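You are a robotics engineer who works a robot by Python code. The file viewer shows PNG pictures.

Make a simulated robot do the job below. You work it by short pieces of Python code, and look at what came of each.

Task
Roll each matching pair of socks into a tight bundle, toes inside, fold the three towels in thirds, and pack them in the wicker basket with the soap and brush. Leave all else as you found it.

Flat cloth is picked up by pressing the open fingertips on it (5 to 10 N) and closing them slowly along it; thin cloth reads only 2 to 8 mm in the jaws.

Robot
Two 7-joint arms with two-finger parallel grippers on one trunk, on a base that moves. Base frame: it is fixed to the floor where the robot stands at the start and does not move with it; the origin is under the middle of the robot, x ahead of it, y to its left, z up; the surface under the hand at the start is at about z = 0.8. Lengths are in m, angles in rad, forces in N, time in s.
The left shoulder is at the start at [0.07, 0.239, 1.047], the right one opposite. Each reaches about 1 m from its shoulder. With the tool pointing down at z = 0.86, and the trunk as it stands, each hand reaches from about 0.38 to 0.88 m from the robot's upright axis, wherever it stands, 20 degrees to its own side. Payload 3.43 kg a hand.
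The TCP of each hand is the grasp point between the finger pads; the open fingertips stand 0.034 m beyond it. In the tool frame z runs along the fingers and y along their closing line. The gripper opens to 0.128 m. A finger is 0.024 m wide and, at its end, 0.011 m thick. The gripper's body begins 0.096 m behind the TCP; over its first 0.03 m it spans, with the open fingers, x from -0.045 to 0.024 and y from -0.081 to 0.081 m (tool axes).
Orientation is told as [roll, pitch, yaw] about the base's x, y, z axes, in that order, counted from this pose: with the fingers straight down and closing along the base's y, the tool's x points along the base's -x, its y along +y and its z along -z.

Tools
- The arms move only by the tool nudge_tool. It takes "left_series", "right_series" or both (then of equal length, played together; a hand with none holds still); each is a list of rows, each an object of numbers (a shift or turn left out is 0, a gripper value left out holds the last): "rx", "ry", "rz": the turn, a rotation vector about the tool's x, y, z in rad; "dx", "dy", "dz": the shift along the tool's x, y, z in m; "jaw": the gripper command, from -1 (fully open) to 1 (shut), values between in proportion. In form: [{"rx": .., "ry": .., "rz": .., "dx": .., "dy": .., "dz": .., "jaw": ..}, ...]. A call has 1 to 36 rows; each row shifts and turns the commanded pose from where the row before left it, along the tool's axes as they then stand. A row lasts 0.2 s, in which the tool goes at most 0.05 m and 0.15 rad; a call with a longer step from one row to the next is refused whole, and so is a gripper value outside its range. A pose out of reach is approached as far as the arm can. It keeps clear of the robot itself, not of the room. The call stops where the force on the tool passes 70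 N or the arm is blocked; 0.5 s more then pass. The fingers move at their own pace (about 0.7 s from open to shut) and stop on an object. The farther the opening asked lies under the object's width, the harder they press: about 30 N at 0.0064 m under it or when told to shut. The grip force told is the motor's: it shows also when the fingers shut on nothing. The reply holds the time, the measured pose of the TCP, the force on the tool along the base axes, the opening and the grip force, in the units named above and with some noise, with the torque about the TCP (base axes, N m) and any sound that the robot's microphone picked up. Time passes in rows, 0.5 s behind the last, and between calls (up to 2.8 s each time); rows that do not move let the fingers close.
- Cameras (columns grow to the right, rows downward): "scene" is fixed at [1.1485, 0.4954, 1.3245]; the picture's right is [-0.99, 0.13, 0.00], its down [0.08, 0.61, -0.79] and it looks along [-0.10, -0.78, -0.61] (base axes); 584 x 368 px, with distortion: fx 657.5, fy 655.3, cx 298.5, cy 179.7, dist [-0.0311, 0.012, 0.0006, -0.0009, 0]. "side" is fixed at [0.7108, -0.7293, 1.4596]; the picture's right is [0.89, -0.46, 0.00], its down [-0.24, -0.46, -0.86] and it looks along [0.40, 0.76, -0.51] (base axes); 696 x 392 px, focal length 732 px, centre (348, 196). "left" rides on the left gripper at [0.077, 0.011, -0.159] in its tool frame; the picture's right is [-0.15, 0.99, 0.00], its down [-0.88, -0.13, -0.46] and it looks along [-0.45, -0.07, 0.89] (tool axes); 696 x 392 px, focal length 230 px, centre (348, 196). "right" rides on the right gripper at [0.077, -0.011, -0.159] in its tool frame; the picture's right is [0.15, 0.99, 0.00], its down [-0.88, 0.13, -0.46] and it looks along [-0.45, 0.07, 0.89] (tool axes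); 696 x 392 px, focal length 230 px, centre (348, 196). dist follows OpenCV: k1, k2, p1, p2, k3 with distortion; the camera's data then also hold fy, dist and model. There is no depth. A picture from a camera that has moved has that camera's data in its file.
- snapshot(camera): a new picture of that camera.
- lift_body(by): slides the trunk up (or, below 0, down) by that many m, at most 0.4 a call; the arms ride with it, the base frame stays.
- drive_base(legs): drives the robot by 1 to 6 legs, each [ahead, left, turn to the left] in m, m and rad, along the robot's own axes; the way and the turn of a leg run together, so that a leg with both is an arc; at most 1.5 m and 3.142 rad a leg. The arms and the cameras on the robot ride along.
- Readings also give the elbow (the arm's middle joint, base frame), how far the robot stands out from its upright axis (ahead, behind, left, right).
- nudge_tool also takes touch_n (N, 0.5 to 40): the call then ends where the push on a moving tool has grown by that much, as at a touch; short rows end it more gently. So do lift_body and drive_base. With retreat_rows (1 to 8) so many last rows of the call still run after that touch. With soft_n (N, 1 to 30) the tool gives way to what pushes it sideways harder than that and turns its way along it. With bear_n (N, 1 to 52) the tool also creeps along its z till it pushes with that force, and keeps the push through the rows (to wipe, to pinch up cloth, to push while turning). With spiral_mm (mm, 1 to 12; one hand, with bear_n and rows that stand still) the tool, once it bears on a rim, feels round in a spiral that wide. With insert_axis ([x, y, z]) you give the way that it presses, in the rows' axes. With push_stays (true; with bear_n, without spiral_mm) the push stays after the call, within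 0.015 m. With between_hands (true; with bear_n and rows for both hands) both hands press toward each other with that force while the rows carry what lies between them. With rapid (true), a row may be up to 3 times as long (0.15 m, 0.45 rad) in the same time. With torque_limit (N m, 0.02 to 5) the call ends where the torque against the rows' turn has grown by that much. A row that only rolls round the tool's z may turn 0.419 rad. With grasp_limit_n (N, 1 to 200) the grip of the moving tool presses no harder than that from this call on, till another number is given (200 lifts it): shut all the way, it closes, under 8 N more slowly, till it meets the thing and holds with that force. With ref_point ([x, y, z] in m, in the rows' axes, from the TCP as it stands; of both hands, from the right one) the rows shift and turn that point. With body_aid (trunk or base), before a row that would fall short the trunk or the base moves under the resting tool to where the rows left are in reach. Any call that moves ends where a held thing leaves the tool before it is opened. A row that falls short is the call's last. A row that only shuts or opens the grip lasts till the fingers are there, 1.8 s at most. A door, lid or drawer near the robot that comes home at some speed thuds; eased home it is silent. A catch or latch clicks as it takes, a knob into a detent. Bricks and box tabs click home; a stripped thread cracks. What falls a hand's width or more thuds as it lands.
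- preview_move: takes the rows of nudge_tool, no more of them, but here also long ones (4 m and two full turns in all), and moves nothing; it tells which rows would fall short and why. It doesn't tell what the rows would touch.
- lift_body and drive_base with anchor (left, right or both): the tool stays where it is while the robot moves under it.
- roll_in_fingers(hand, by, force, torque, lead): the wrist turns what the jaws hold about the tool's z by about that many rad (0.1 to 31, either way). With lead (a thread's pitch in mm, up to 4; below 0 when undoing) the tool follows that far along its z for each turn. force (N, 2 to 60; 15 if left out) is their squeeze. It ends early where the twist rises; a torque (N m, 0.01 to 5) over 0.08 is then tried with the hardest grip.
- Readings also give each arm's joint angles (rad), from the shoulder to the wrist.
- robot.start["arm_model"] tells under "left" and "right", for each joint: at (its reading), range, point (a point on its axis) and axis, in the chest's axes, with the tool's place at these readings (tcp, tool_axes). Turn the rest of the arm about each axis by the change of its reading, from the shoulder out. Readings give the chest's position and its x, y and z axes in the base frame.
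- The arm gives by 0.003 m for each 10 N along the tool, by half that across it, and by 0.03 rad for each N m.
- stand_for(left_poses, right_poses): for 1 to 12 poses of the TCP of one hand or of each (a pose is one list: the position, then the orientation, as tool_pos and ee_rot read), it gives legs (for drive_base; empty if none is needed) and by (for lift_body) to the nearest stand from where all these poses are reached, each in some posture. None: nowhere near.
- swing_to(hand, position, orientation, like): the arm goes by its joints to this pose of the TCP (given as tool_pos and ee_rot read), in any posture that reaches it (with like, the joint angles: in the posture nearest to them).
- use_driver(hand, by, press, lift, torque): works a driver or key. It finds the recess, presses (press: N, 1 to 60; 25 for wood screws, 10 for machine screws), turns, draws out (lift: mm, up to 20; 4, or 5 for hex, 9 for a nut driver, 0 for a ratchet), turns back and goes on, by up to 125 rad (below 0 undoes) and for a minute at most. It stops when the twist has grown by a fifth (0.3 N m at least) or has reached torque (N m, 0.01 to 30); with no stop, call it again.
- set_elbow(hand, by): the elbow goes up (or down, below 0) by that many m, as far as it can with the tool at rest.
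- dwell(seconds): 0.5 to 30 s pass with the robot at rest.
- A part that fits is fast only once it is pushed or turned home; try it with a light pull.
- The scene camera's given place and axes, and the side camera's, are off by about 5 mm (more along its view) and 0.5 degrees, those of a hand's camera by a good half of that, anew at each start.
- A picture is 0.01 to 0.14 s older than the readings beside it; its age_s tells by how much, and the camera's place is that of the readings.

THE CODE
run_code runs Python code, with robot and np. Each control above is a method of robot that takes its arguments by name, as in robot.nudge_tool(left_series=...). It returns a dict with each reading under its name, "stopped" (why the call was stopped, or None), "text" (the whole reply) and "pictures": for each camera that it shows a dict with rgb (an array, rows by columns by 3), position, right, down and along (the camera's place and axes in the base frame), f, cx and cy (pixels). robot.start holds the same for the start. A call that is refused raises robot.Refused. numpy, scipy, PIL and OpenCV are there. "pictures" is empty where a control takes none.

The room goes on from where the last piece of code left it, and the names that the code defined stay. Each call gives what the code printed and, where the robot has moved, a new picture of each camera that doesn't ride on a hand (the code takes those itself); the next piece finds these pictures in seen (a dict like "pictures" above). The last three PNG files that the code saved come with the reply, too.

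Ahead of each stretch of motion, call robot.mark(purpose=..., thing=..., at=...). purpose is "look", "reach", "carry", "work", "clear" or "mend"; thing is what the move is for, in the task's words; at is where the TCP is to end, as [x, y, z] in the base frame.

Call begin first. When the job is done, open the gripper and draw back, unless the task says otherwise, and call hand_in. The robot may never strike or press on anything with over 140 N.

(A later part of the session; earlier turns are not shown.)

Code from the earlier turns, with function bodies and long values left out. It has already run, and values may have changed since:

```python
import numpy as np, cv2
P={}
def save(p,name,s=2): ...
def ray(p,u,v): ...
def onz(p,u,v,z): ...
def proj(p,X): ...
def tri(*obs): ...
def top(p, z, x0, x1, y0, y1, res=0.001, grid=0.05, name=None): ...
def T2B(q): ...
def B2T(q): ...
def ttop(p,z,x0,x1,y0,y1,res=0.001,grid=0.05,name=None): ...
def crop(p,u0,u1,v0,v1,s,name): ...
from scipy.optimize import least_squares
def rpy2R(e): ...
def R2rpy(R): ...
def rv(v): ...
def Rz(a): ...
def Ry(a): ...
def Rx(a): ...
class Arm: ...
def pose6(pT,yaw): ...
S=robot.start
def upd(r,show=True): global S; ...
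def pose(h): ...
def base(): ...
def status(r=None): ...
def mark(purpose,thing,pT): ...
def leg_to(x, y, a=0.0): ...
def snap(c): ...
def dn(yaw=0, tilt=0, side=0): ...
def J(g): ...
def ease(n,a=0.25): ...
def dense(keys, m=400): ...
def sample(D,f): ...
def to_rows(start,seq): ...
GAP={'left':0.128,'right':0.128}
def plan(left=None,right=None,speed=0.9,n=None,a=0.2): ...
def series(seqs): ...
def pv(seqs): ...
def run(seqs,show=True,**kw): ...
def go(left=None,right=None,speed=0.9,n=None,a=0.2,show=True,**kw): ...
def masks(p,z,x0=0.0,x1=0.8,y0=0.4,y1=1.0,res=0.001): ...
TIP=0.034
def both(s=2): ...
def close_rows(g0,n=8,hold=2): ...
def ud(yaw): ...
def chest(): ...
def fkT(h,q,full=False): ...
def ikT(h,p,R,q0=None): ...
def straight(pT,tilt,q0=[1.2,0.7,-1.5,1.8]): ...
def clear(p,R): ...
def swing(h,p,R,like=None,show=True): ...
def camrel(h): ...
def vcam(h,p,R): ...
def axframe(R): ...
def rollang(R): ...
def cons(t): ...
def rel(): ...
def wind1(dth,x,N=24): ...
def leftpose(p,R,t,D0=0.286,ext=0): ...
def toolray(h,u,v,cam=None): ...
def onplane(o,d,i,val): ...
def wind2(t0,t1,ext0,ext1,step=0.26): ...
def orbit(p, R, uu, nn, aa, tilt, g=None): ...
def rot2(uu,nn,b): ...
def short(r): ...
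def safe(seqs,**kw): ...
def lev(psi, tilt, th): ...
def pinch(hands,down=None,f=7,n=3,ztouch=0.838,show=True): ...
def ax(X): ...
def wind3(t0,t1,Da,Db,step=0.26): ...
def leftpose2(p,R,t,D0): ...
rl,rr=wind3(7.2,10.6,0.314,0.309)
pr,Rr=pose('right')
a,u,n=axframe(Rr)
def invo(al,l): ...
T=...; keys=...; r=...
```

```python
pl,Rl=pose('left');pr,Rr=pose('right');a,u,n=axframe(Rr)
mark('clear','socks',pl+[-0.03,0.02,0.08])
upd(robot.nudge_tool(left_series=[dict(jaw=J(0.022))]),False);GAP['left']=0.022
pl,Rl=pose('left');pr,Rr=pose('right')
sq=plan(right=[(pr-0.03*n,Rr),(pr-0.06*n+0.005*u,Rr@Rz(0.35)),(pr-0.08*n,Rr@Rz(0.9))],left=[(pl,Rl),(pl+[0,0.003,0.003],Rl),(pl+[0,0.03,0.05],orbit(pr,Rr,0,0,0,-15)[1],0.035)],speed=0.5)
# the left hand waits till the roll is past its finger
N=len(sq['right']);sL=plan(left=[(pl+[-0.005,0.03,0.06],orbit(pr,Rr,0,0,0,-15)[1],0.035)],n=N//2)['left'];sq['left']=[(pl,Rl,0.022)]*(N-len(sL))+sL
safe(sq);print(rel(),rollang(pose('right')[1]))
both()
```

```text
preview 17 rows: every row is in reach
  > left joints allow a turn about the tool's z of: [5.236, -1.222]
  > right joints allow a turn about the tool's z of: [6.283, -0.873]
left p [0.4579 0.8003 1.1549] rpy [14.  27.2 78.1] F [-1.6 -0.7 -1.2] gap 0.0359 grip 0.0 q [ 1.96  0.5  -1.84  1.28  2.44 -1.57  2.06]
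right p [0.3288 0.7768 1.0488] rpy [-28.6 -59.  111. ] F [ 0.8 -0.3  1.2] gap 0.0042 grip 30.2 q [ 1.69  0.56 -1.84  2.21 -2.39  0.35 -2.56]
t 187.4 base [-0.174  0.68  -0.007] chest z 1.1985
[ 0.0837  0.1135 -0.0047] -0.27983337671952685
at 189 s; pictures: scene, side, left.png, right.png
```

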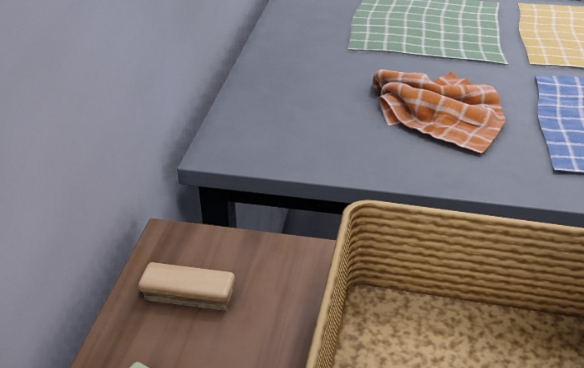

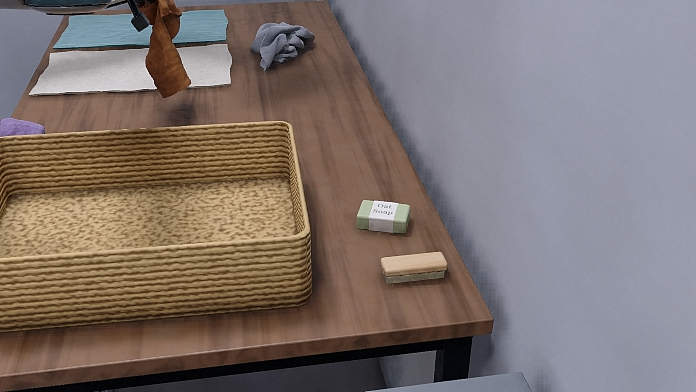

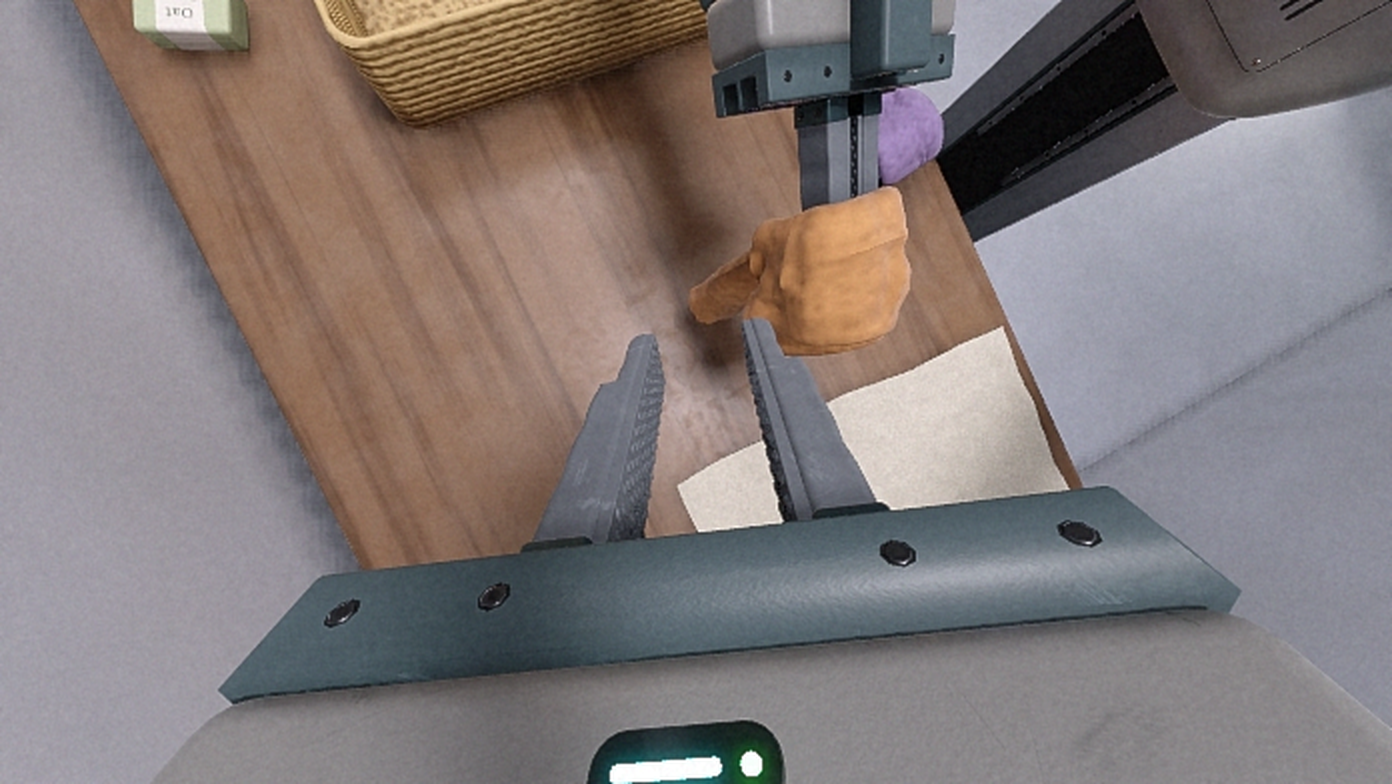

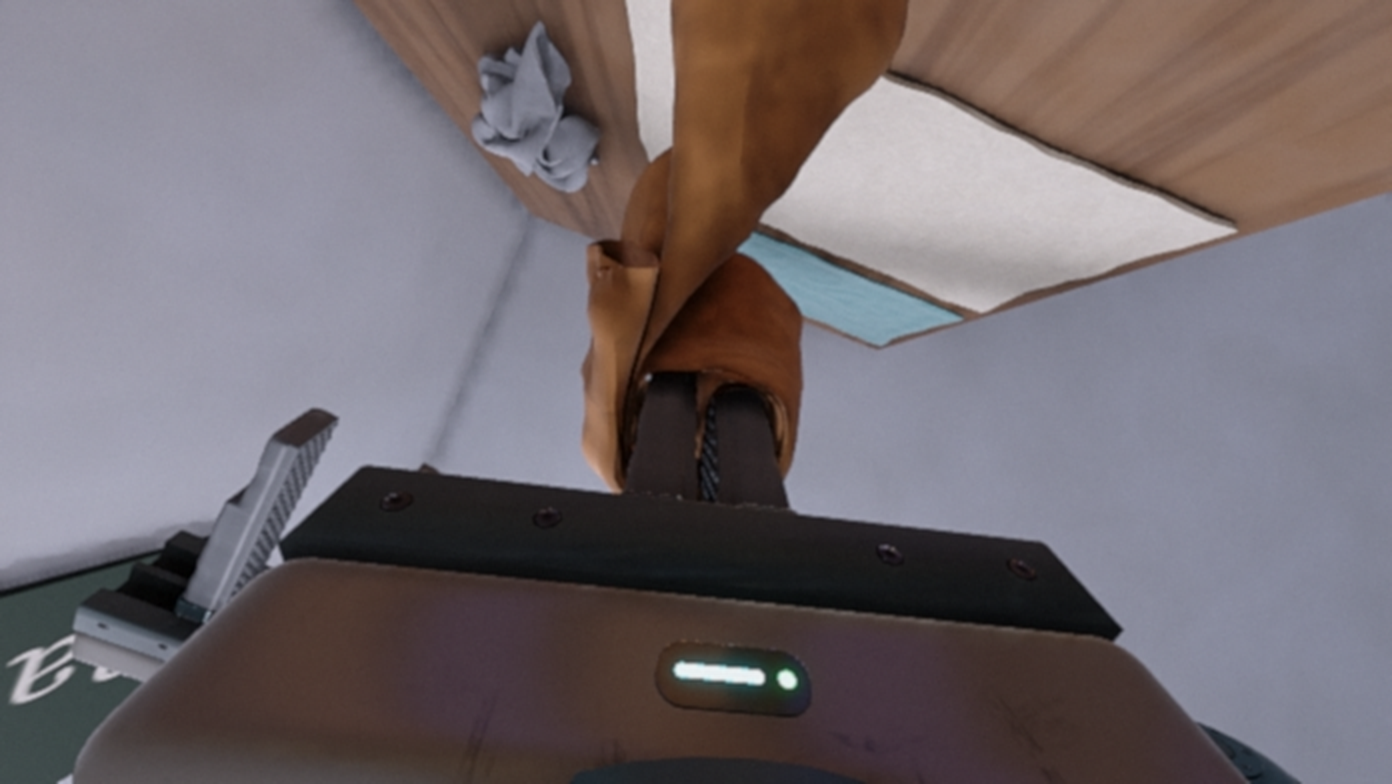

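```python
snap('side');crop(P['side'],110,230,0,120,8,'c.png');crop(P['left'],330,470,80,190,8,'c2.png');crop(P['right'],270,470,0,260,4,'c3.png')
pr,Rr=pose('right');a,u,n=axframe(Rr)
for A,B in[((165,96),(706,322)),((191,83),(690,297)),((191,83),(706,322))]:
    X,e=tri((P['side'],*A),(P['left'],B[0]/2,B[1]/2));X=B2T(X);print(X.round(3),ax(X),e)
```

```text
[0.353 0.749 0.845] [-0.192  0.029  0.072] [array([8.7, 1.2]), array([ 7.5, -3.6])]
[0.389 0.724 0.885] [-0.164  0.069  0.039] [array([-2.2, -0.4]), array([-2.1,  0.9])]
[0.385 0.752 0.875] [-0.161  0.06   0.067] [array([-3.3, -0.6]), array([-3.2,  1.4])]
at 190 s; pictures: c.png, c2.png, c3.png
```

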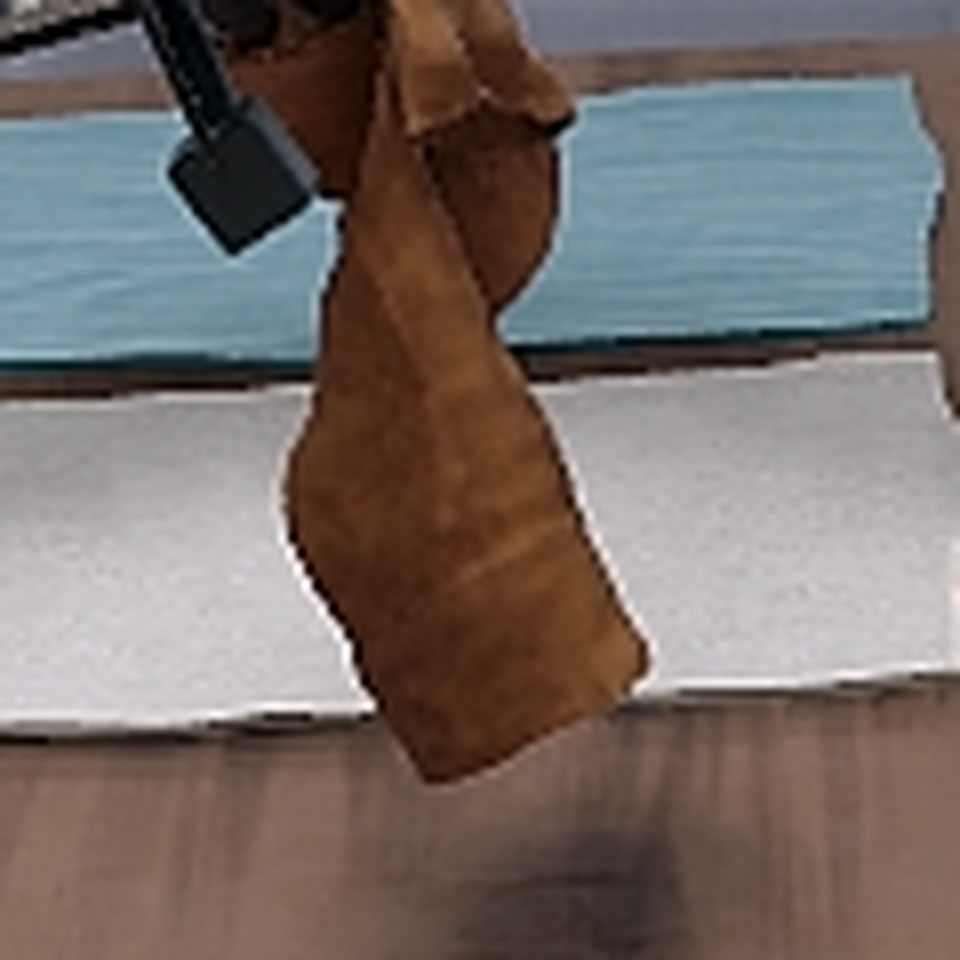

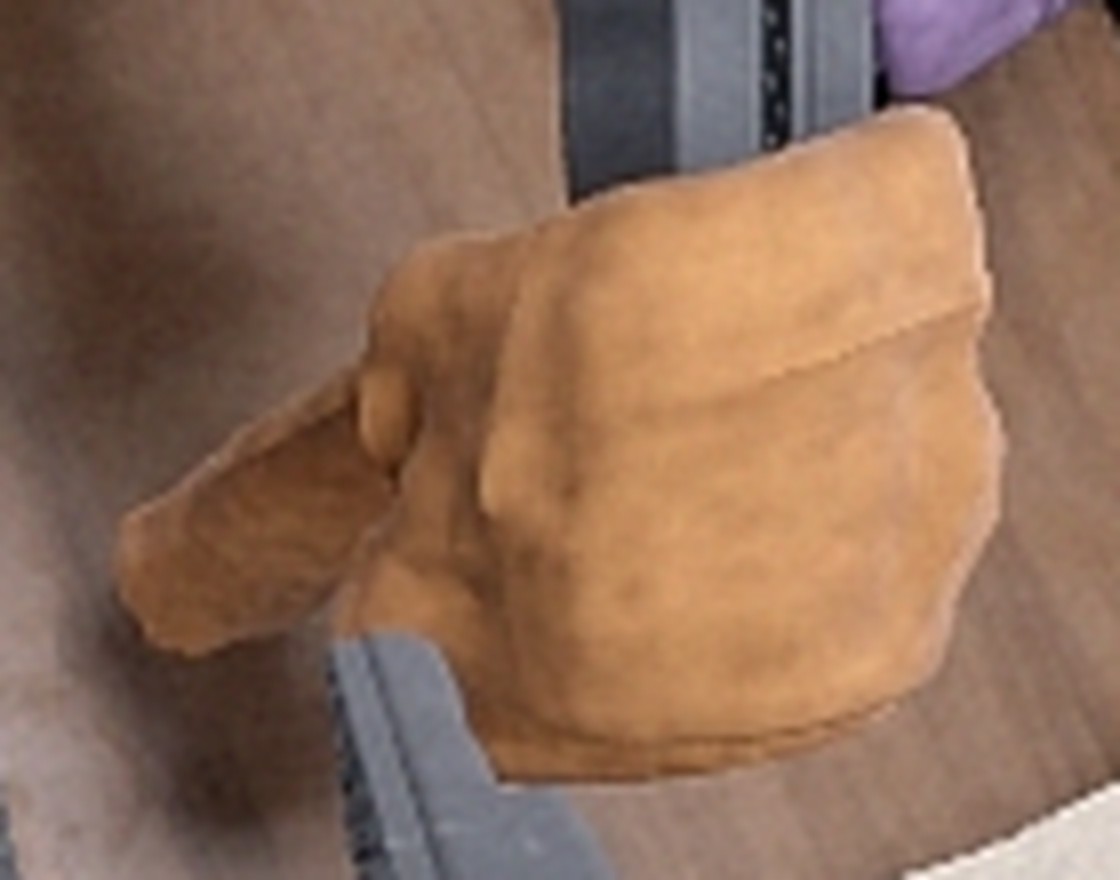

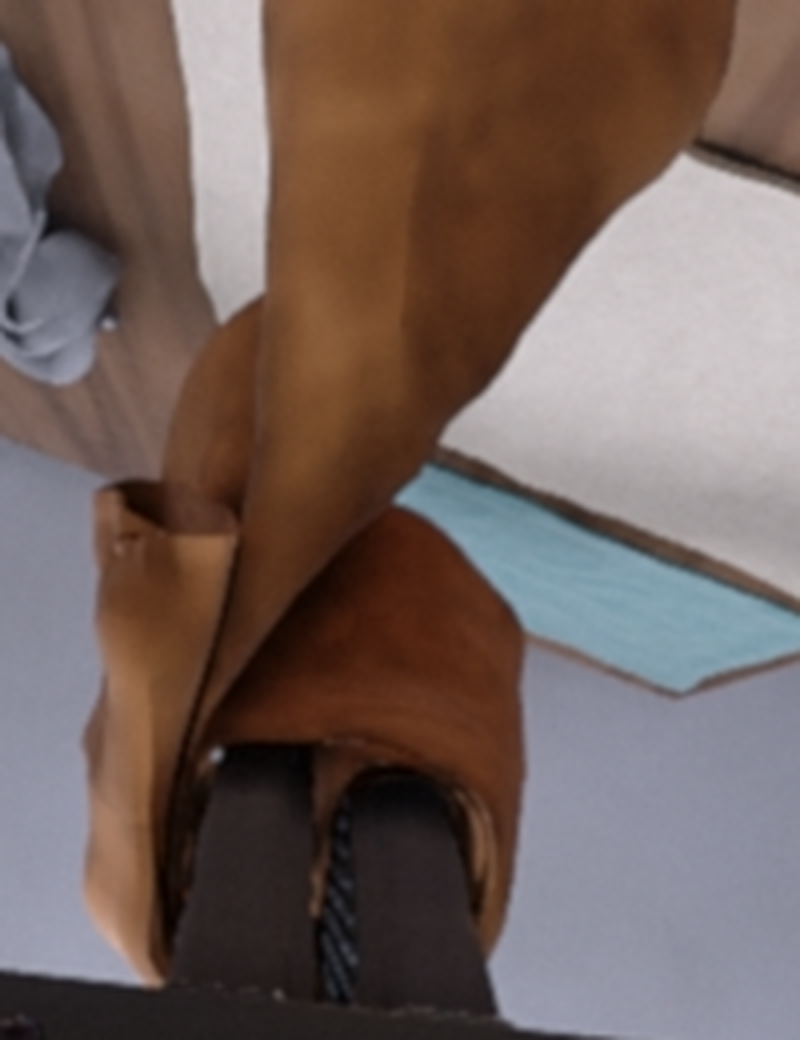

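```python
PR=np.array([0.37,0.70,1.14]);RR=lev(78,4,-0.28);a,u,n=axframe(RR)
def face(uu,nn,aa,beta,g=None,p=None,R=None):
    # left hand facing the right one; beta: its turn about the roll's axis (0: camera up)
    p=PR if p is None else p;R=RR if R is None else R
    a,u,n=axframe(R);x=u*np.cos(beta)+n*np.sin(beta);z=-a
    return (p+uu*u+nn*n+aa*a,np.stack([x,np.cross(z,x),z],1),g)
k=face(-0.14,0.03,0.15,0,0.10)
pl,Rl=pose('left')
keysL=[(np.array([0.46,0.89,1.12]),dn(78,-50),0.07),k]
sq=plan(left=keysL,right=[(PR,RR)],speed=0.7);r=pv(sq)
q=S['left_joint angles']
for s in sq['left']:q,e=ikT('left',s[0],s[1],q)
print(q.round(2),e)
def invo2(al,l,r=0.028): al=np.radians(al);return r*np.cos(al)-l*np.sin(al),r*np.sin(al)+l*np.cos(al)
orb=[face(*invo2(al,0.15-0.028*np.radians(al-90)+0.008),0.0,np.radians(al-90)*0.9) for al in range(90,361,30)]
full=plan(left=keysL+orb,right=[(PR,RR)],speed=0.9);full['right']=sq['right']+[sq['right'][-1]]*(len(full['left'])-len(sq['right']));pv(full)
print([float(round(np.linalg.norm(a_[0]-b_[0]),2)) for a_,b_ in zip(sq['left'],sq['right'])])
```

```text
preview 15 rows: every row is in reach
[ 0.96  0.77 -1.13  1.36  2.83 -1.28  1.44] 2.8784444017168283e-05
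preview 55 rows: left hand would fall short: row 15, 16, 17, 18, 19, 20, 21, 22, 23, 24, 25, 26, 27, 28 (row 15: joint 5, 7 at its end (1 is at the shoulder); short by 0.011 m and 0.087 rad; another posture of the arm reaches the last pose; with body_aid the robot looks for a place from which the rows are in reach)
[0.17, 0.17, 0.17, 0.18, 0.18, 0.19, 0.19, 0.19, 0.19, 0.19, 0.19, 0.2, 0.2, 0.21, 0.21]
at 190 s; pictures: scene, side
```

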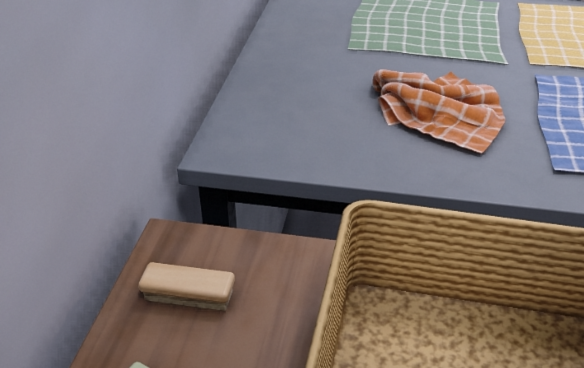

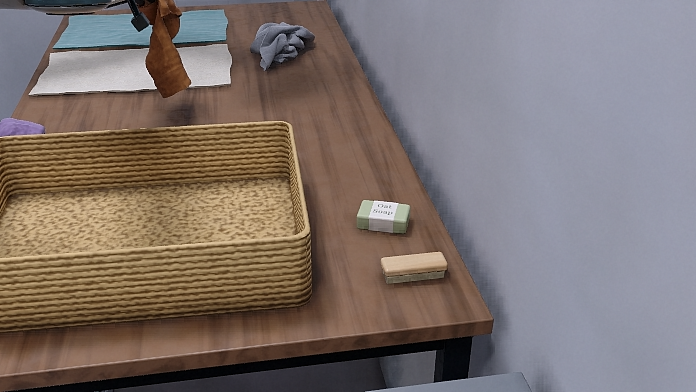

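```python
def face(uu,nn,aa,beta,g=None,p=None,R=None,dip=0,yaw=0):
    p=PR if p is None else p;R=RR if R is None else R
    a,u,n=axframe(R);x=u*np.cos(beta)+n*np.sin(beta);z=-a
    M=np.stack([x,np.cross(z,x),z],1)
    M=rv(np.radians(yaw)*u)@rv(np.radians(dip)*n)@M
    return (p+uu*u+nn*n+aa*a,M,g)
for rt,psi,dip,yaw in[(-8,80,10,0),(-8,80,10,15),(-8,85,18,15),(0,85,20,20),(-12,85,10,20)]:
    PR=np.array([0.36,0.70,1.16]);RR=lev(psi,rt,-0.2)
    k=face(-0.14,0.03,0.15,0,0.10,dip=dip,yaw=yaw)
    keysL=[(np.array([0.46,0.89,1.13]),dn(80,-48),0.07),k]
    sq=plan(left=keysL,right=[(PR,RR)],speed=0.7)
    orb=[face(*invo2(al,0.15-0.028*np.radians(al-90)+0.008),0.0,np.radians(al-90)*0.9,dip=dip,yaw=yaw) for al in range(90,361,30)]
    full=plan(left=keysL+orb,right=[(PR,RR)],speed=0.9);full['right']=sq['right']+[sq['right'][-1]]*(len(full['left'])-len(sq['right']))
    print(rt,psi,dip,yaw,k[1][:,2].round(2));pv(full)
    q=S['left_joint angles'];qs=[]
    for s in full['left']:q,e=ikT('left',s[0],s[1],q);qs.append(q)
    print(np.array(qs)[[18,30,-1]].round(2))
```

```text
-8 80 10 0 [-0.17 -0.94 -0.31]
preview 52 rows: left hand would fall short: row 13, 14, 15, 16, 17, 18, 19, 20, 21, 22, 23, 24, 25, 26 (row 13: joint 5, 7 at its end (1 is at the shoulder); short by 0.026 m and 0.209 rad; another posture of the arm reaches the last pose; with body_aid the robot looks for a place from which the rows are in reach)
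[[ 1.57  0.89 -1.86  2.04  2.82 -0.56  2.11]
 [ 1.05  1.02 -1.46  2.47  2.83 -0.03  2.97]
 [ 0.37 -0.37 -0.53  2.48  2.83  1.98  2.97]]
-8 80 10 15 [ 0.09 -0.95 -0.3 ]
preview 53 rows: left hand would fall short: row 14, 15, 16, 17, 18, 19, 20, 21, 22, 23, 24, 25, 26, 27 (row 14: joint 5, 7 at its end (1 is at the shoulder); short by 0.032 m and 0.262 rad; another posture of the arm reaches the last pose; with body_aid the robot looks for a place from which the rows are in reach)
[[ 1.58  0.94 -1.92  2.18  2.76 -0.2   2.09]
 [ 0.96  0.98 -1.35  2.48  2.83  0.13  2.97]
 [ 0.44 -0.37 -0.44  2.48  2.83  1.98  2.97]]
-8 85 18 15 [ 0.17 -0.88 -0.43]
preview 52 rows: left hand would fall short: row 12, 13, 14, 15, 16, 17, 18, 19, 20, 21, 22, 23, 24, 25, 26 (row 12: joint 4, 5, 7 at its end (1 is at the shoulder); short by 0.008 m and 0.052 rad; another posture of the arm reaches the last pose; with body_aid the robot looks for a place from which the rows are in reach)
[[ 1.91  0.84 -2.26  2.3   2.53  0.03  2.55]
 [ 0.92  0.9  -1.36  2.48  2.83  0.32  2.97]
 [ 0.43 -0.37 -0.41  2.48  2.83  1.98  2.97]]
0 85 20 20 [ 0.24 -0.91 -0.34]
preview 53 rows: left hand would fall short: row 13, 14, 15, 16, 17, 18, 19, 20, 21, 22, 23, 24, 25, 26, 27 (row 13: joint 4, 5 at its end (1 is at the shoulder); short by 0.029 m and 0.209 rad; another posture of the arm reaches the last pose; with body_aid the robot looks for a place from which the rows are in reach)
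[[ 1.73  0.84 -2.12  2.28  2.66  0.14  2.27]
 [ 0.88  0.91 -1.3   2.48  2.83  0.29  2.97]
 [ 0.47 -0.37 -0.37  2.48  2.83  1.98  2.97]]
-12 85 10 20 [ 0.26 -0.9  -0.36]
preview 53 rows: left hand would fall short: row 13, 14, 15, 16, 17, 18, 19, 20, 21, 22, 23, 24, 25, 26, 27 (row 13: joint 4, 5 at its end (1 is at the shoulder); short by 0.037 m and 0.279 rad; another posture of the arm reaches the last pose; with body_aid the robot looks for a place from which the rows are in reach)
[[ 1.8   0.9  -2.18  2.29  2.57  0.1   2.31]
 [ 0.98  0.92 -1.37  2.48  2.83  0.31  2.97]
 [ 0.47 -0.37 -0.39  2.48  2.83  1.98  2.97]]
at 190 s; pictures: scene, side
```

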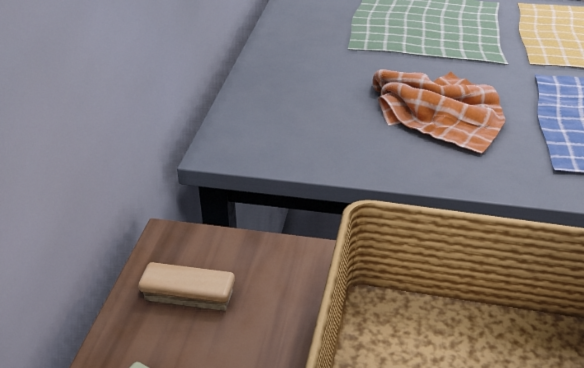

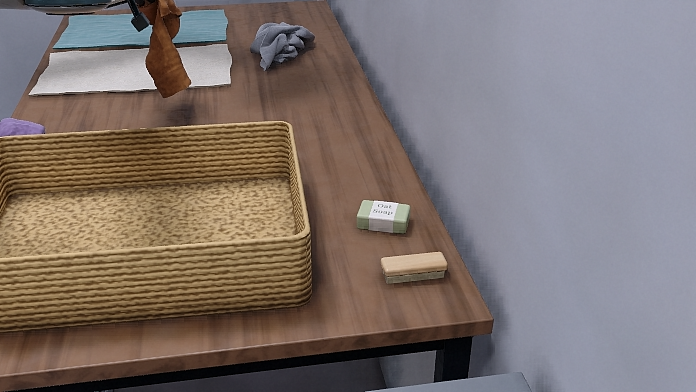

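```python
PR=np.array([0.44,0.68,1.14]);RR=lev(72,4,-0.25)
k=face(-0.14,0.03,0.15,0,0.10)
for seed in([1.3,0.8,-1.5,1.5,0,0.6,-1.4],[1.0,0.7,-1.1,1.5,0,0.6,-1.4]):
    q,e=ikT('left',k[0],k[1],seed);print(q.round(2),e);QL=q
    for al in range(90,391,30):
        s=face(*invo2(al,0.15-0.028*np.radians(al-90)+0.008),0.0,np.radians(al-90)*0.9);q,e=ikT('left',s[0],s[1],q)
        if al%90==0: print(al,q.round(2),round(e,4))
q0=np.array(S['left_joint angles'])
for f in np.linspace(0,1,9):
    p,R=fkT('left',q0+f*(QL-q0));print(round(f,2),p.round(3),R[:,2].round(2),round(clear(p,R),3))
pv(plan(right=[(PR,RR)]))
```

```text
[ 1.21  0.49 -1.43  0.8  -0.14  1.59 -1.82] 1.6423169816226434e-05
90 [ 1.16  0.44 -1.44  1.14 -0.16  1.2  -1.81] 0.0001
180 [ 1.52  0.81 -1.79  1.85  0.19  0.87 -0.53] 0.0
270 [ 1.9   0.59 -2.13  1.57  0.56  1.1   0.82] 0.0
360 [ 1.93  0.37 -2.43  1.34  0.83  1.33  2.06] 0.0002
[ 1.14  0.48 -1.22  0.8  -0.31  1.61 -1.74] 8.93725177284815e-06
90 [ 1.07  0.42 -1.25  1.14 -0.34  1.23 -1.7 ] 0.0001
180 [ 1.37  0.82 -1.57  1.85  0.01  0.86 -0.36] 0.0
270 [ 1.78  0.64 -1.93  1.57  0.39  1.04  0.95] 0.0
360 [ 1.86  0.43 -2.27  1.34  0.68  1.25  2.15] 0.0002
0.0 [0.453 0.8   1.158] [-0.32 -0.38 -0.86] 0.308
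0.12 [0.587 0.791 1.121] [ 0.16 -0.47 -0.87] 0.258
0.25 [0.703 0.801 1.129] [ 0.57 -0.47 -0.67] 0.252
0.38 [0.776 0.815 1.167] [ 0.82 -0.47 -0.33] 0.308
0.5 [0.794 0.818 1.205] [ 0.85 -0.53  0.03] 0.284
0.62 [0.762 0.805 1.215] [ 0.68 -0.67  0.29] 0.273
0.75 [0.696 0.784 1.178] [ 0.4  -0.84  0.37] 0.227
0.88 [0.608 0.778 1.096] [ 0.05 -0.96  0.27] 0.171
1.0 [0.512 0.804 0.99 ] [-0.31 -0.95  0.07] 0.116
preview 5 rows: every row is in reach
at 190 s; pictures: scene, side
```

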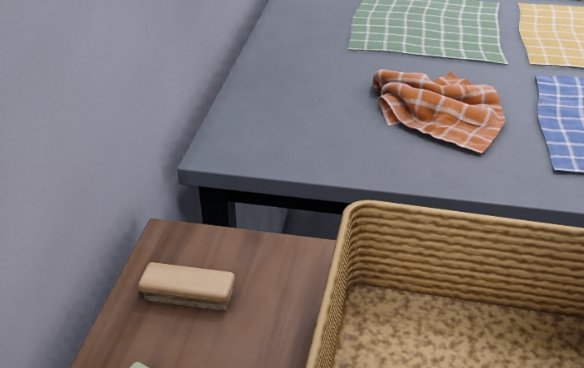

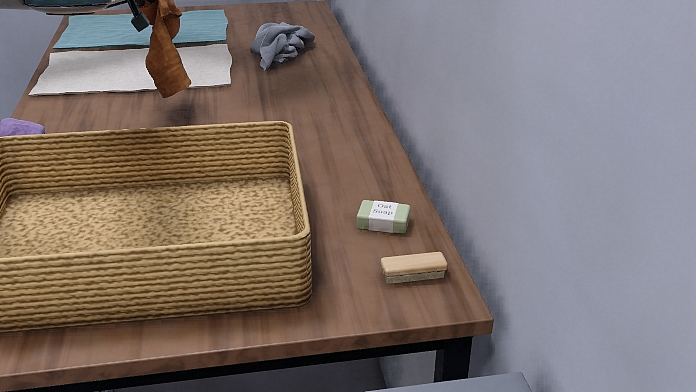

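```python
PR=np.array([0.42,0.66,1.14]);RR=lev(72,4,-0.25)
k=face(-0.14,0.03,0.16,0,0.10)
QL,e=ikT('left',k[0],k[1],[1.2,0.6,-1.3,1.2,-0.2,1.2,-1.7]);print(QL.round(2),e,k[0])
def straightL(pT,tilt):
    def f(x):
        p,R=fkT('left',np.r_[x,0,0,0]);return np.r_[p-pT,0.3*(R[2,2]+np.sin(np.radians(tilt)))]
    return least_squares(f,[1.5,0.8,-1.8,1.7]).x
x=straightL(np.array([0.52,0.90,1.10]),15);qm=np.r_[x,2.3,-0.15,1.8];pm,Rm=fkT('left',qm);print(qm.round(2),pm,Rm[:,2])
sq=plan(left=[(pm,Rm,0.08)],right=[(PR,RR)],speed=0.8);r=pv(sq)
q=S['left_joint angles']
for s in sq['left']:q,e=ikT('left',s[0],s[1],q)
print(q.round(2))
for f in np.linspace(0,1,9):
    p,R=fkT('left',q+f*(QL-q));print(round(f,2),p.round(3),R[:,2].round(2),round(clear(p,R),3),round(np.linalg.norm(p-PR),2))
```

```text
[ 1.15  0.53 -1.33  0.93 -0.22  1.52 -1.78] 3.38437971665447e-06 [0.49483614 0.79323993 0.98918   ]
[ 1.85  1.08 -2.05  1.94  2.3  -0.15  1.8 ] [0.49693267 0.89181343 1.07432278] [ 0.55780838 -0.74432566 -0.36716367]
preview 12 rows: every row is in reach
[ 1.69  1.11 -1.84  1.94  1.98 -0.23  2.08]
0.0 [0.497 0.892 1.074] [ 0.56 -0.74 -0.37] 0.212 0.25
0.12 [0.568 0.9   1.112] [ 0.7  -0.69 -0.17] 0.231 0.28
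0.25 [0.611 0.897 1.152] [ 0.73 -0.68  0.05] 0.248 0.3
0.38 [0.625 0.883 1.183] [ 0.66 -0.71  0.25] 0.226 0.31
0.5 [0.618 0.861 1.193] [ 0.5  -0.78  0.38] 0.215 0.29
0.62 [0.595 0.835 1.176] [ 0.3  -0.86  0.42] 0.211 0.25
0.75 [0.565 0.811 1.133] [ 0.09 -0.93  0.36] 0.183 0.21
0.88 [0.532 0.796 1.068] [-0.12 -0.97  0.23] 0.152 0.19
1.0 [0.495 0.793 0.989] [-0.31 -0.95  0.07] 0.115 0.21
at 190 s; pictures: scene, side
```

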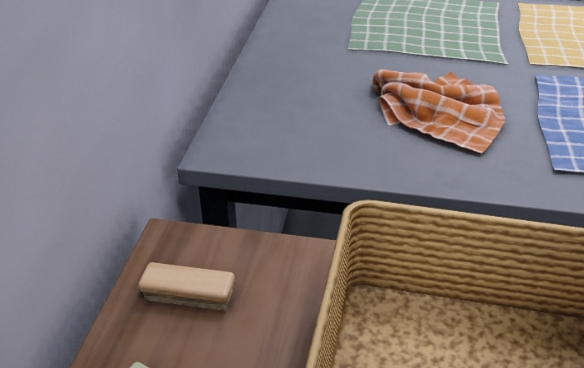

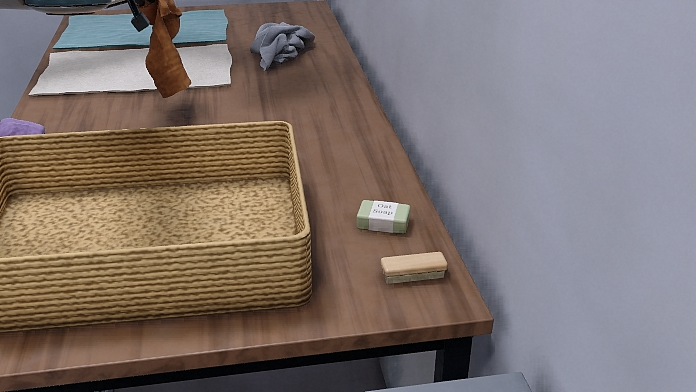

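```python
PR=np.array([0.42,0.66,1.175]);RR=lev(72,4,-0.25)
k=face(-0.14,0.03,0.16,0,0.10)
QL,e=ikT('left',k[0],k[1],QL)
mark('mend','socks',k[0])
safe(plan(left=[(pm+[0,0,0.02],Rm,0.10)],right=[(PR,RR)],speed=0.7))
swing('left',k[0],k[1],QL)
both()
```

```text
preview 14 rows: every row is in reach
  > left joints allow a turn about the tool's z of: [5.236, -1.571]
  > right joints allow a turn about the tool's z of: [6.109, -0.873]
left p [0.4959 0.8923 1.0939] rpy [-55.9  49.   64. ] F [-4.5  2.1 -2.6] gap 0.099 grip 0.1 q [ 1.75  1.12 -1.84  1.96  1.94 -0.26  2.15]
right p [0.4194 0.6603 1.1744] rpy [-73.1 -75.2 145.7] F [ 0.8 -0.1  1.9] gap 0.0042 grip 30.3 q [ 1.7   0.87 -1.76  2.09 -2.37 -0.07 -2.57]
t 194.2 base [-0.174  0.68  -0.007] chest z 1.1979
left p [0.4949 0.793  1.0244] rpy [ 177.3   85.9 -110.6] F [-2.6  3.4 -4.2] gap 0.099 grip 0.0 q [ 1.19  0.58 -1.33  1.03 -0.2   1.46 -1.72]
right p [0.4194 0.6595 1.1744] rpy [-73.2 -75.2 145.8] F [ 1.4 -0.3  2. ] gap 0.0042 grip 29.9 q [ 1.7   0.87 -1.76  2.09 -2.37 -0.06 -2.57]
t 200.7 base [-0.174  0.68  -0.007] chest z 1.1978
at 201 s; pictures: scene, side, left.png, right.png
```

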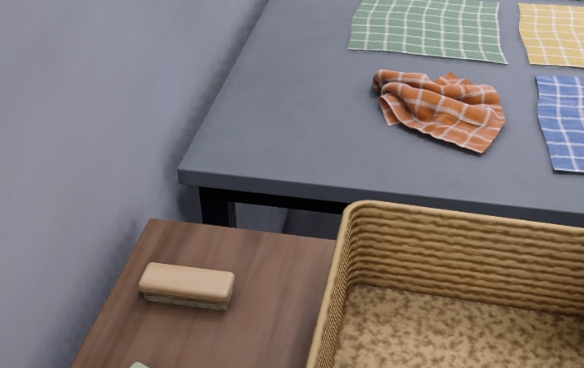

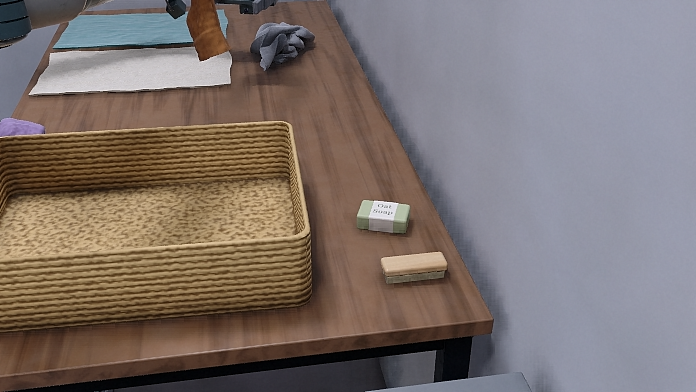

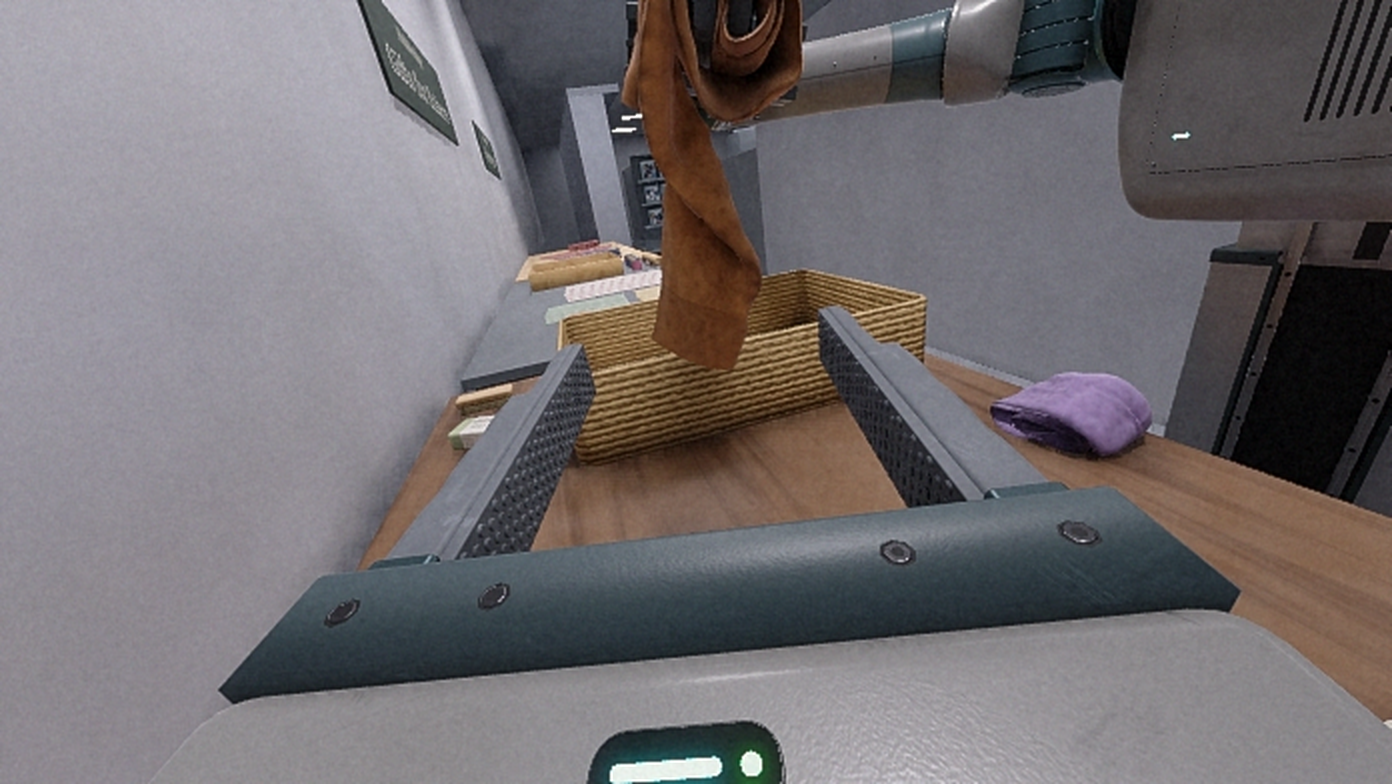

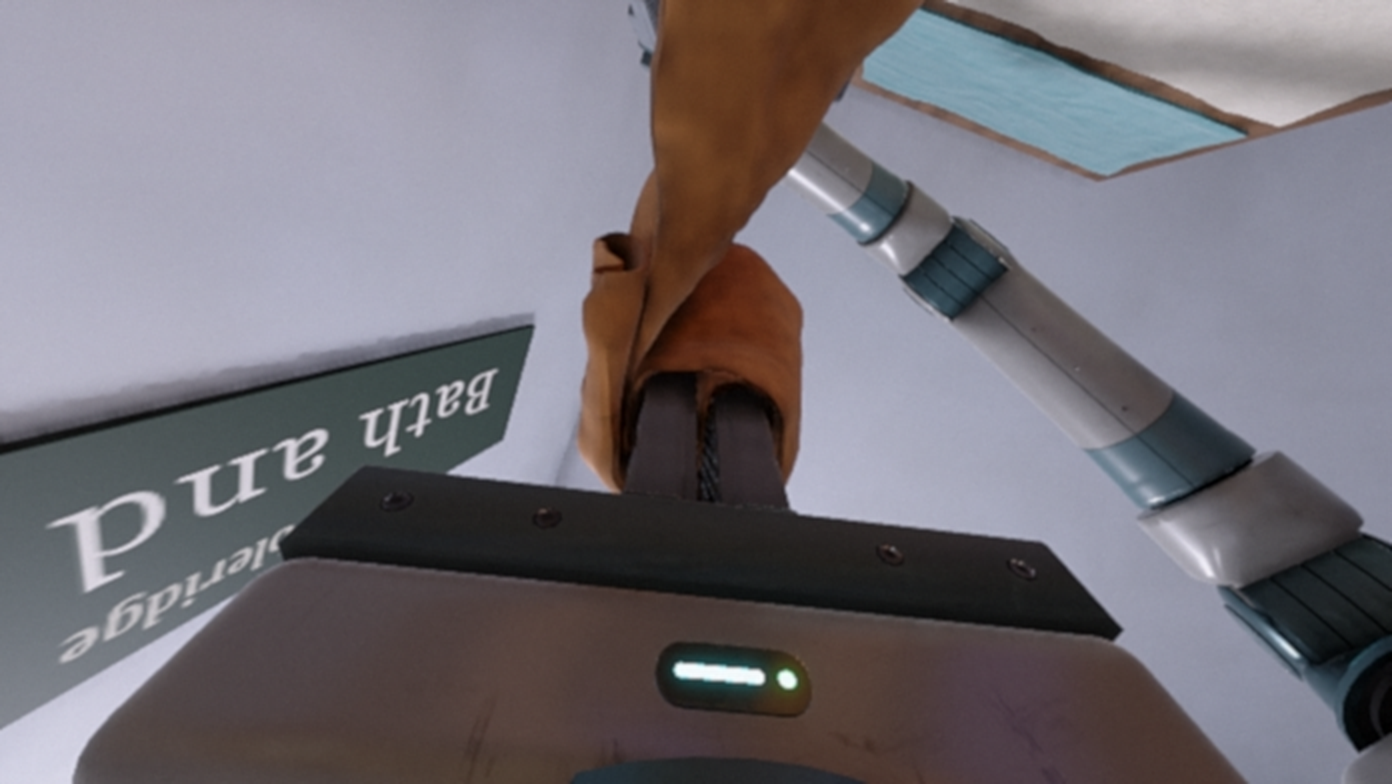

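```python
snap('side');crop(P['side'],165,265,0,80,10,'c.png');crop(P['left'],295,425,0,200,6,'c2.png')
pr,Rr=pose('right');a,u,n=axframe(Rr)
for A,B in[((200,61),(733,370)),((229,50),(654,339)),((187,25),(762,278))]:
    X,e=tri((P['side'],*A),(P['left'],B[0]/2,B[1]/2));X=B2T(X);print(X.round(3),ax(X),e)
```

```text
[0.421 0.633 0.962] [-0.213  0.01  -0.009] [array([1.3, 0.5]), array([ 1.3, -0.9])]
[0.476 0.604 0.992] [-0.185  0.07  -0.021] [array([0.2, 0. ]), array([ 0.1, -0.1])]
[0.401 0.651 1.03 ] [-0.145 -0.015 -0.003] [array([-0.3, -0.3]), array([-0.4,  0.5])]
at 201 s; pictures: c.png, c2.png
```

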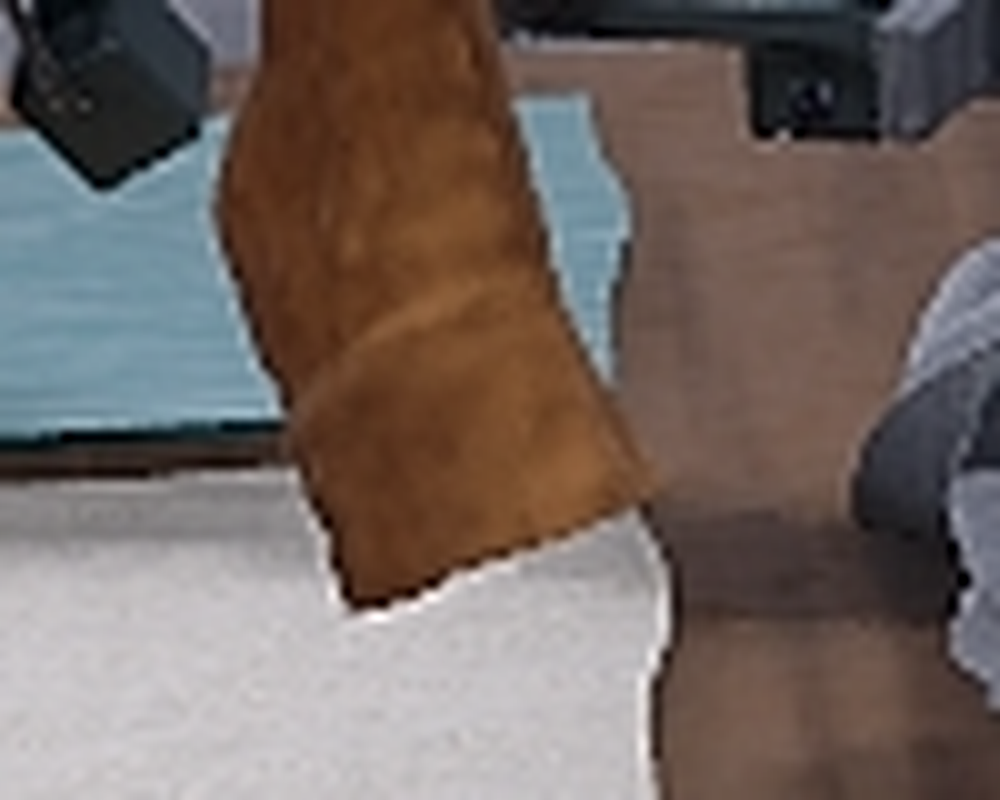

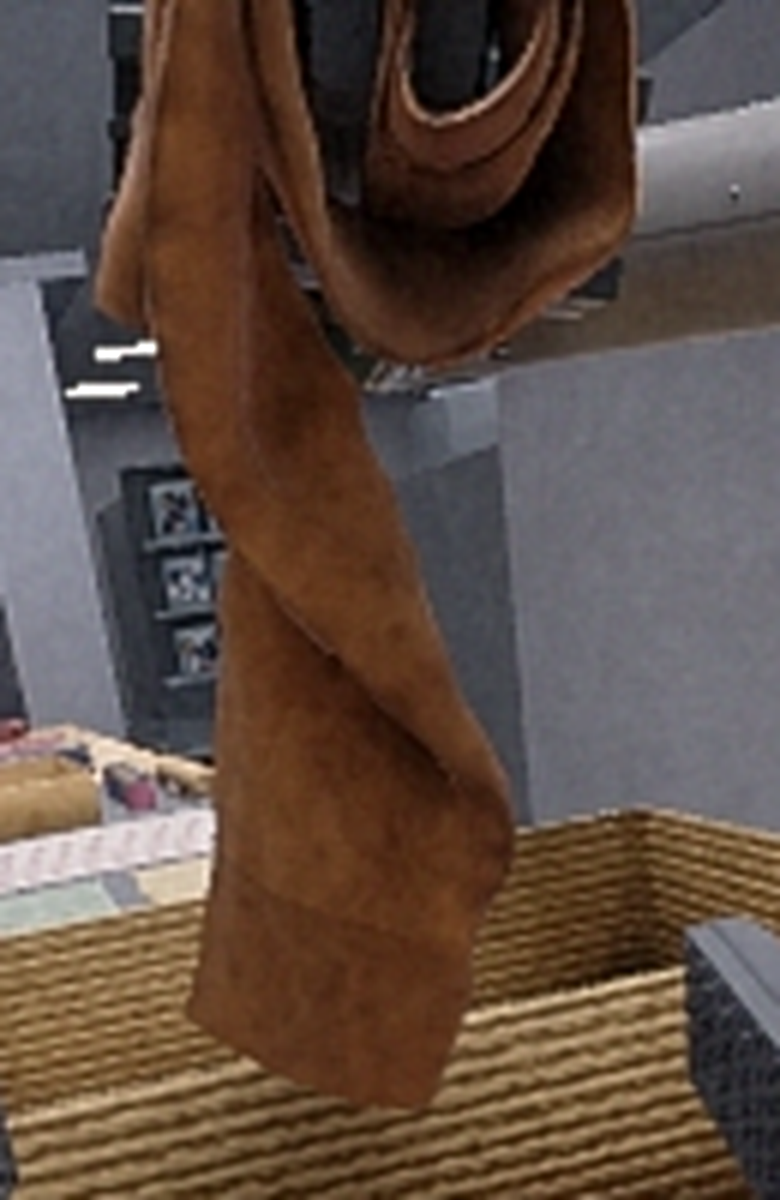

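```python
PR,RR=pose('right');a,u,n=axframe(RR)
for sg in(1,-1):
    g=face(-0.177,0.033,-0.013,0,0.07,yaw=sg*48);print(sg,g[1][:,2]@n,g[1][:,2]@a)
    if g[1][:,2]@n>0: G=g;SG=sg
pre=(G[0]-0.085*G[1][:,2],G[1],0.075)
orbK=[face(-0.178,0.03,-0.006,0,yaw=SG*15)]+[face(*invo2(al,0.183-0.028*np.radians(al-90),0.028+0.008*(al-90)/300),-0.004,np.radians(al-90)*0.85) for al in range(120,391,15)]
sq=plan(left=[pre,G],speed=0.5);pv(sq)
pv(plan(left=[pre,G]+orbK))
mark('mend','socks',G[0])
safe(sq)
both()
```

```text
1 0.7431448254773941 -0.6691306063588579
-1 -0.743144825477394 -0.669130606358858
preview 19 rows: every row is in reach
preview 58 rows: every row is in reach
preview 19 rows: every row is in reach
  > left joints allow a turn about the tool's z of: [2.618, -5.585]
left p [0.4425 0.625  0.9983] rpy [ 136.2   85.9 -104. ] F [-3.7  3.8 -4. ] gap 0.0691 grip 0.1 q [ 0.85  0.6  -1.22  1.97 -0.16 -0.19 -1.95]
right p [0.4195 0.6588 1.1744] rpy [-73.1 -75.2 145.4] F [ 1.  -0.5  1.6] gap 0.0042 grip 29.6 q [ 1.7   0.87 -1.75  2.1  -2.36 -0.05 -2.57]
t 204.8 base [-0.174  0.68  -0.007] chest z 1.1968
at 205 s; pictures: scene, side, left.png, right.png
```

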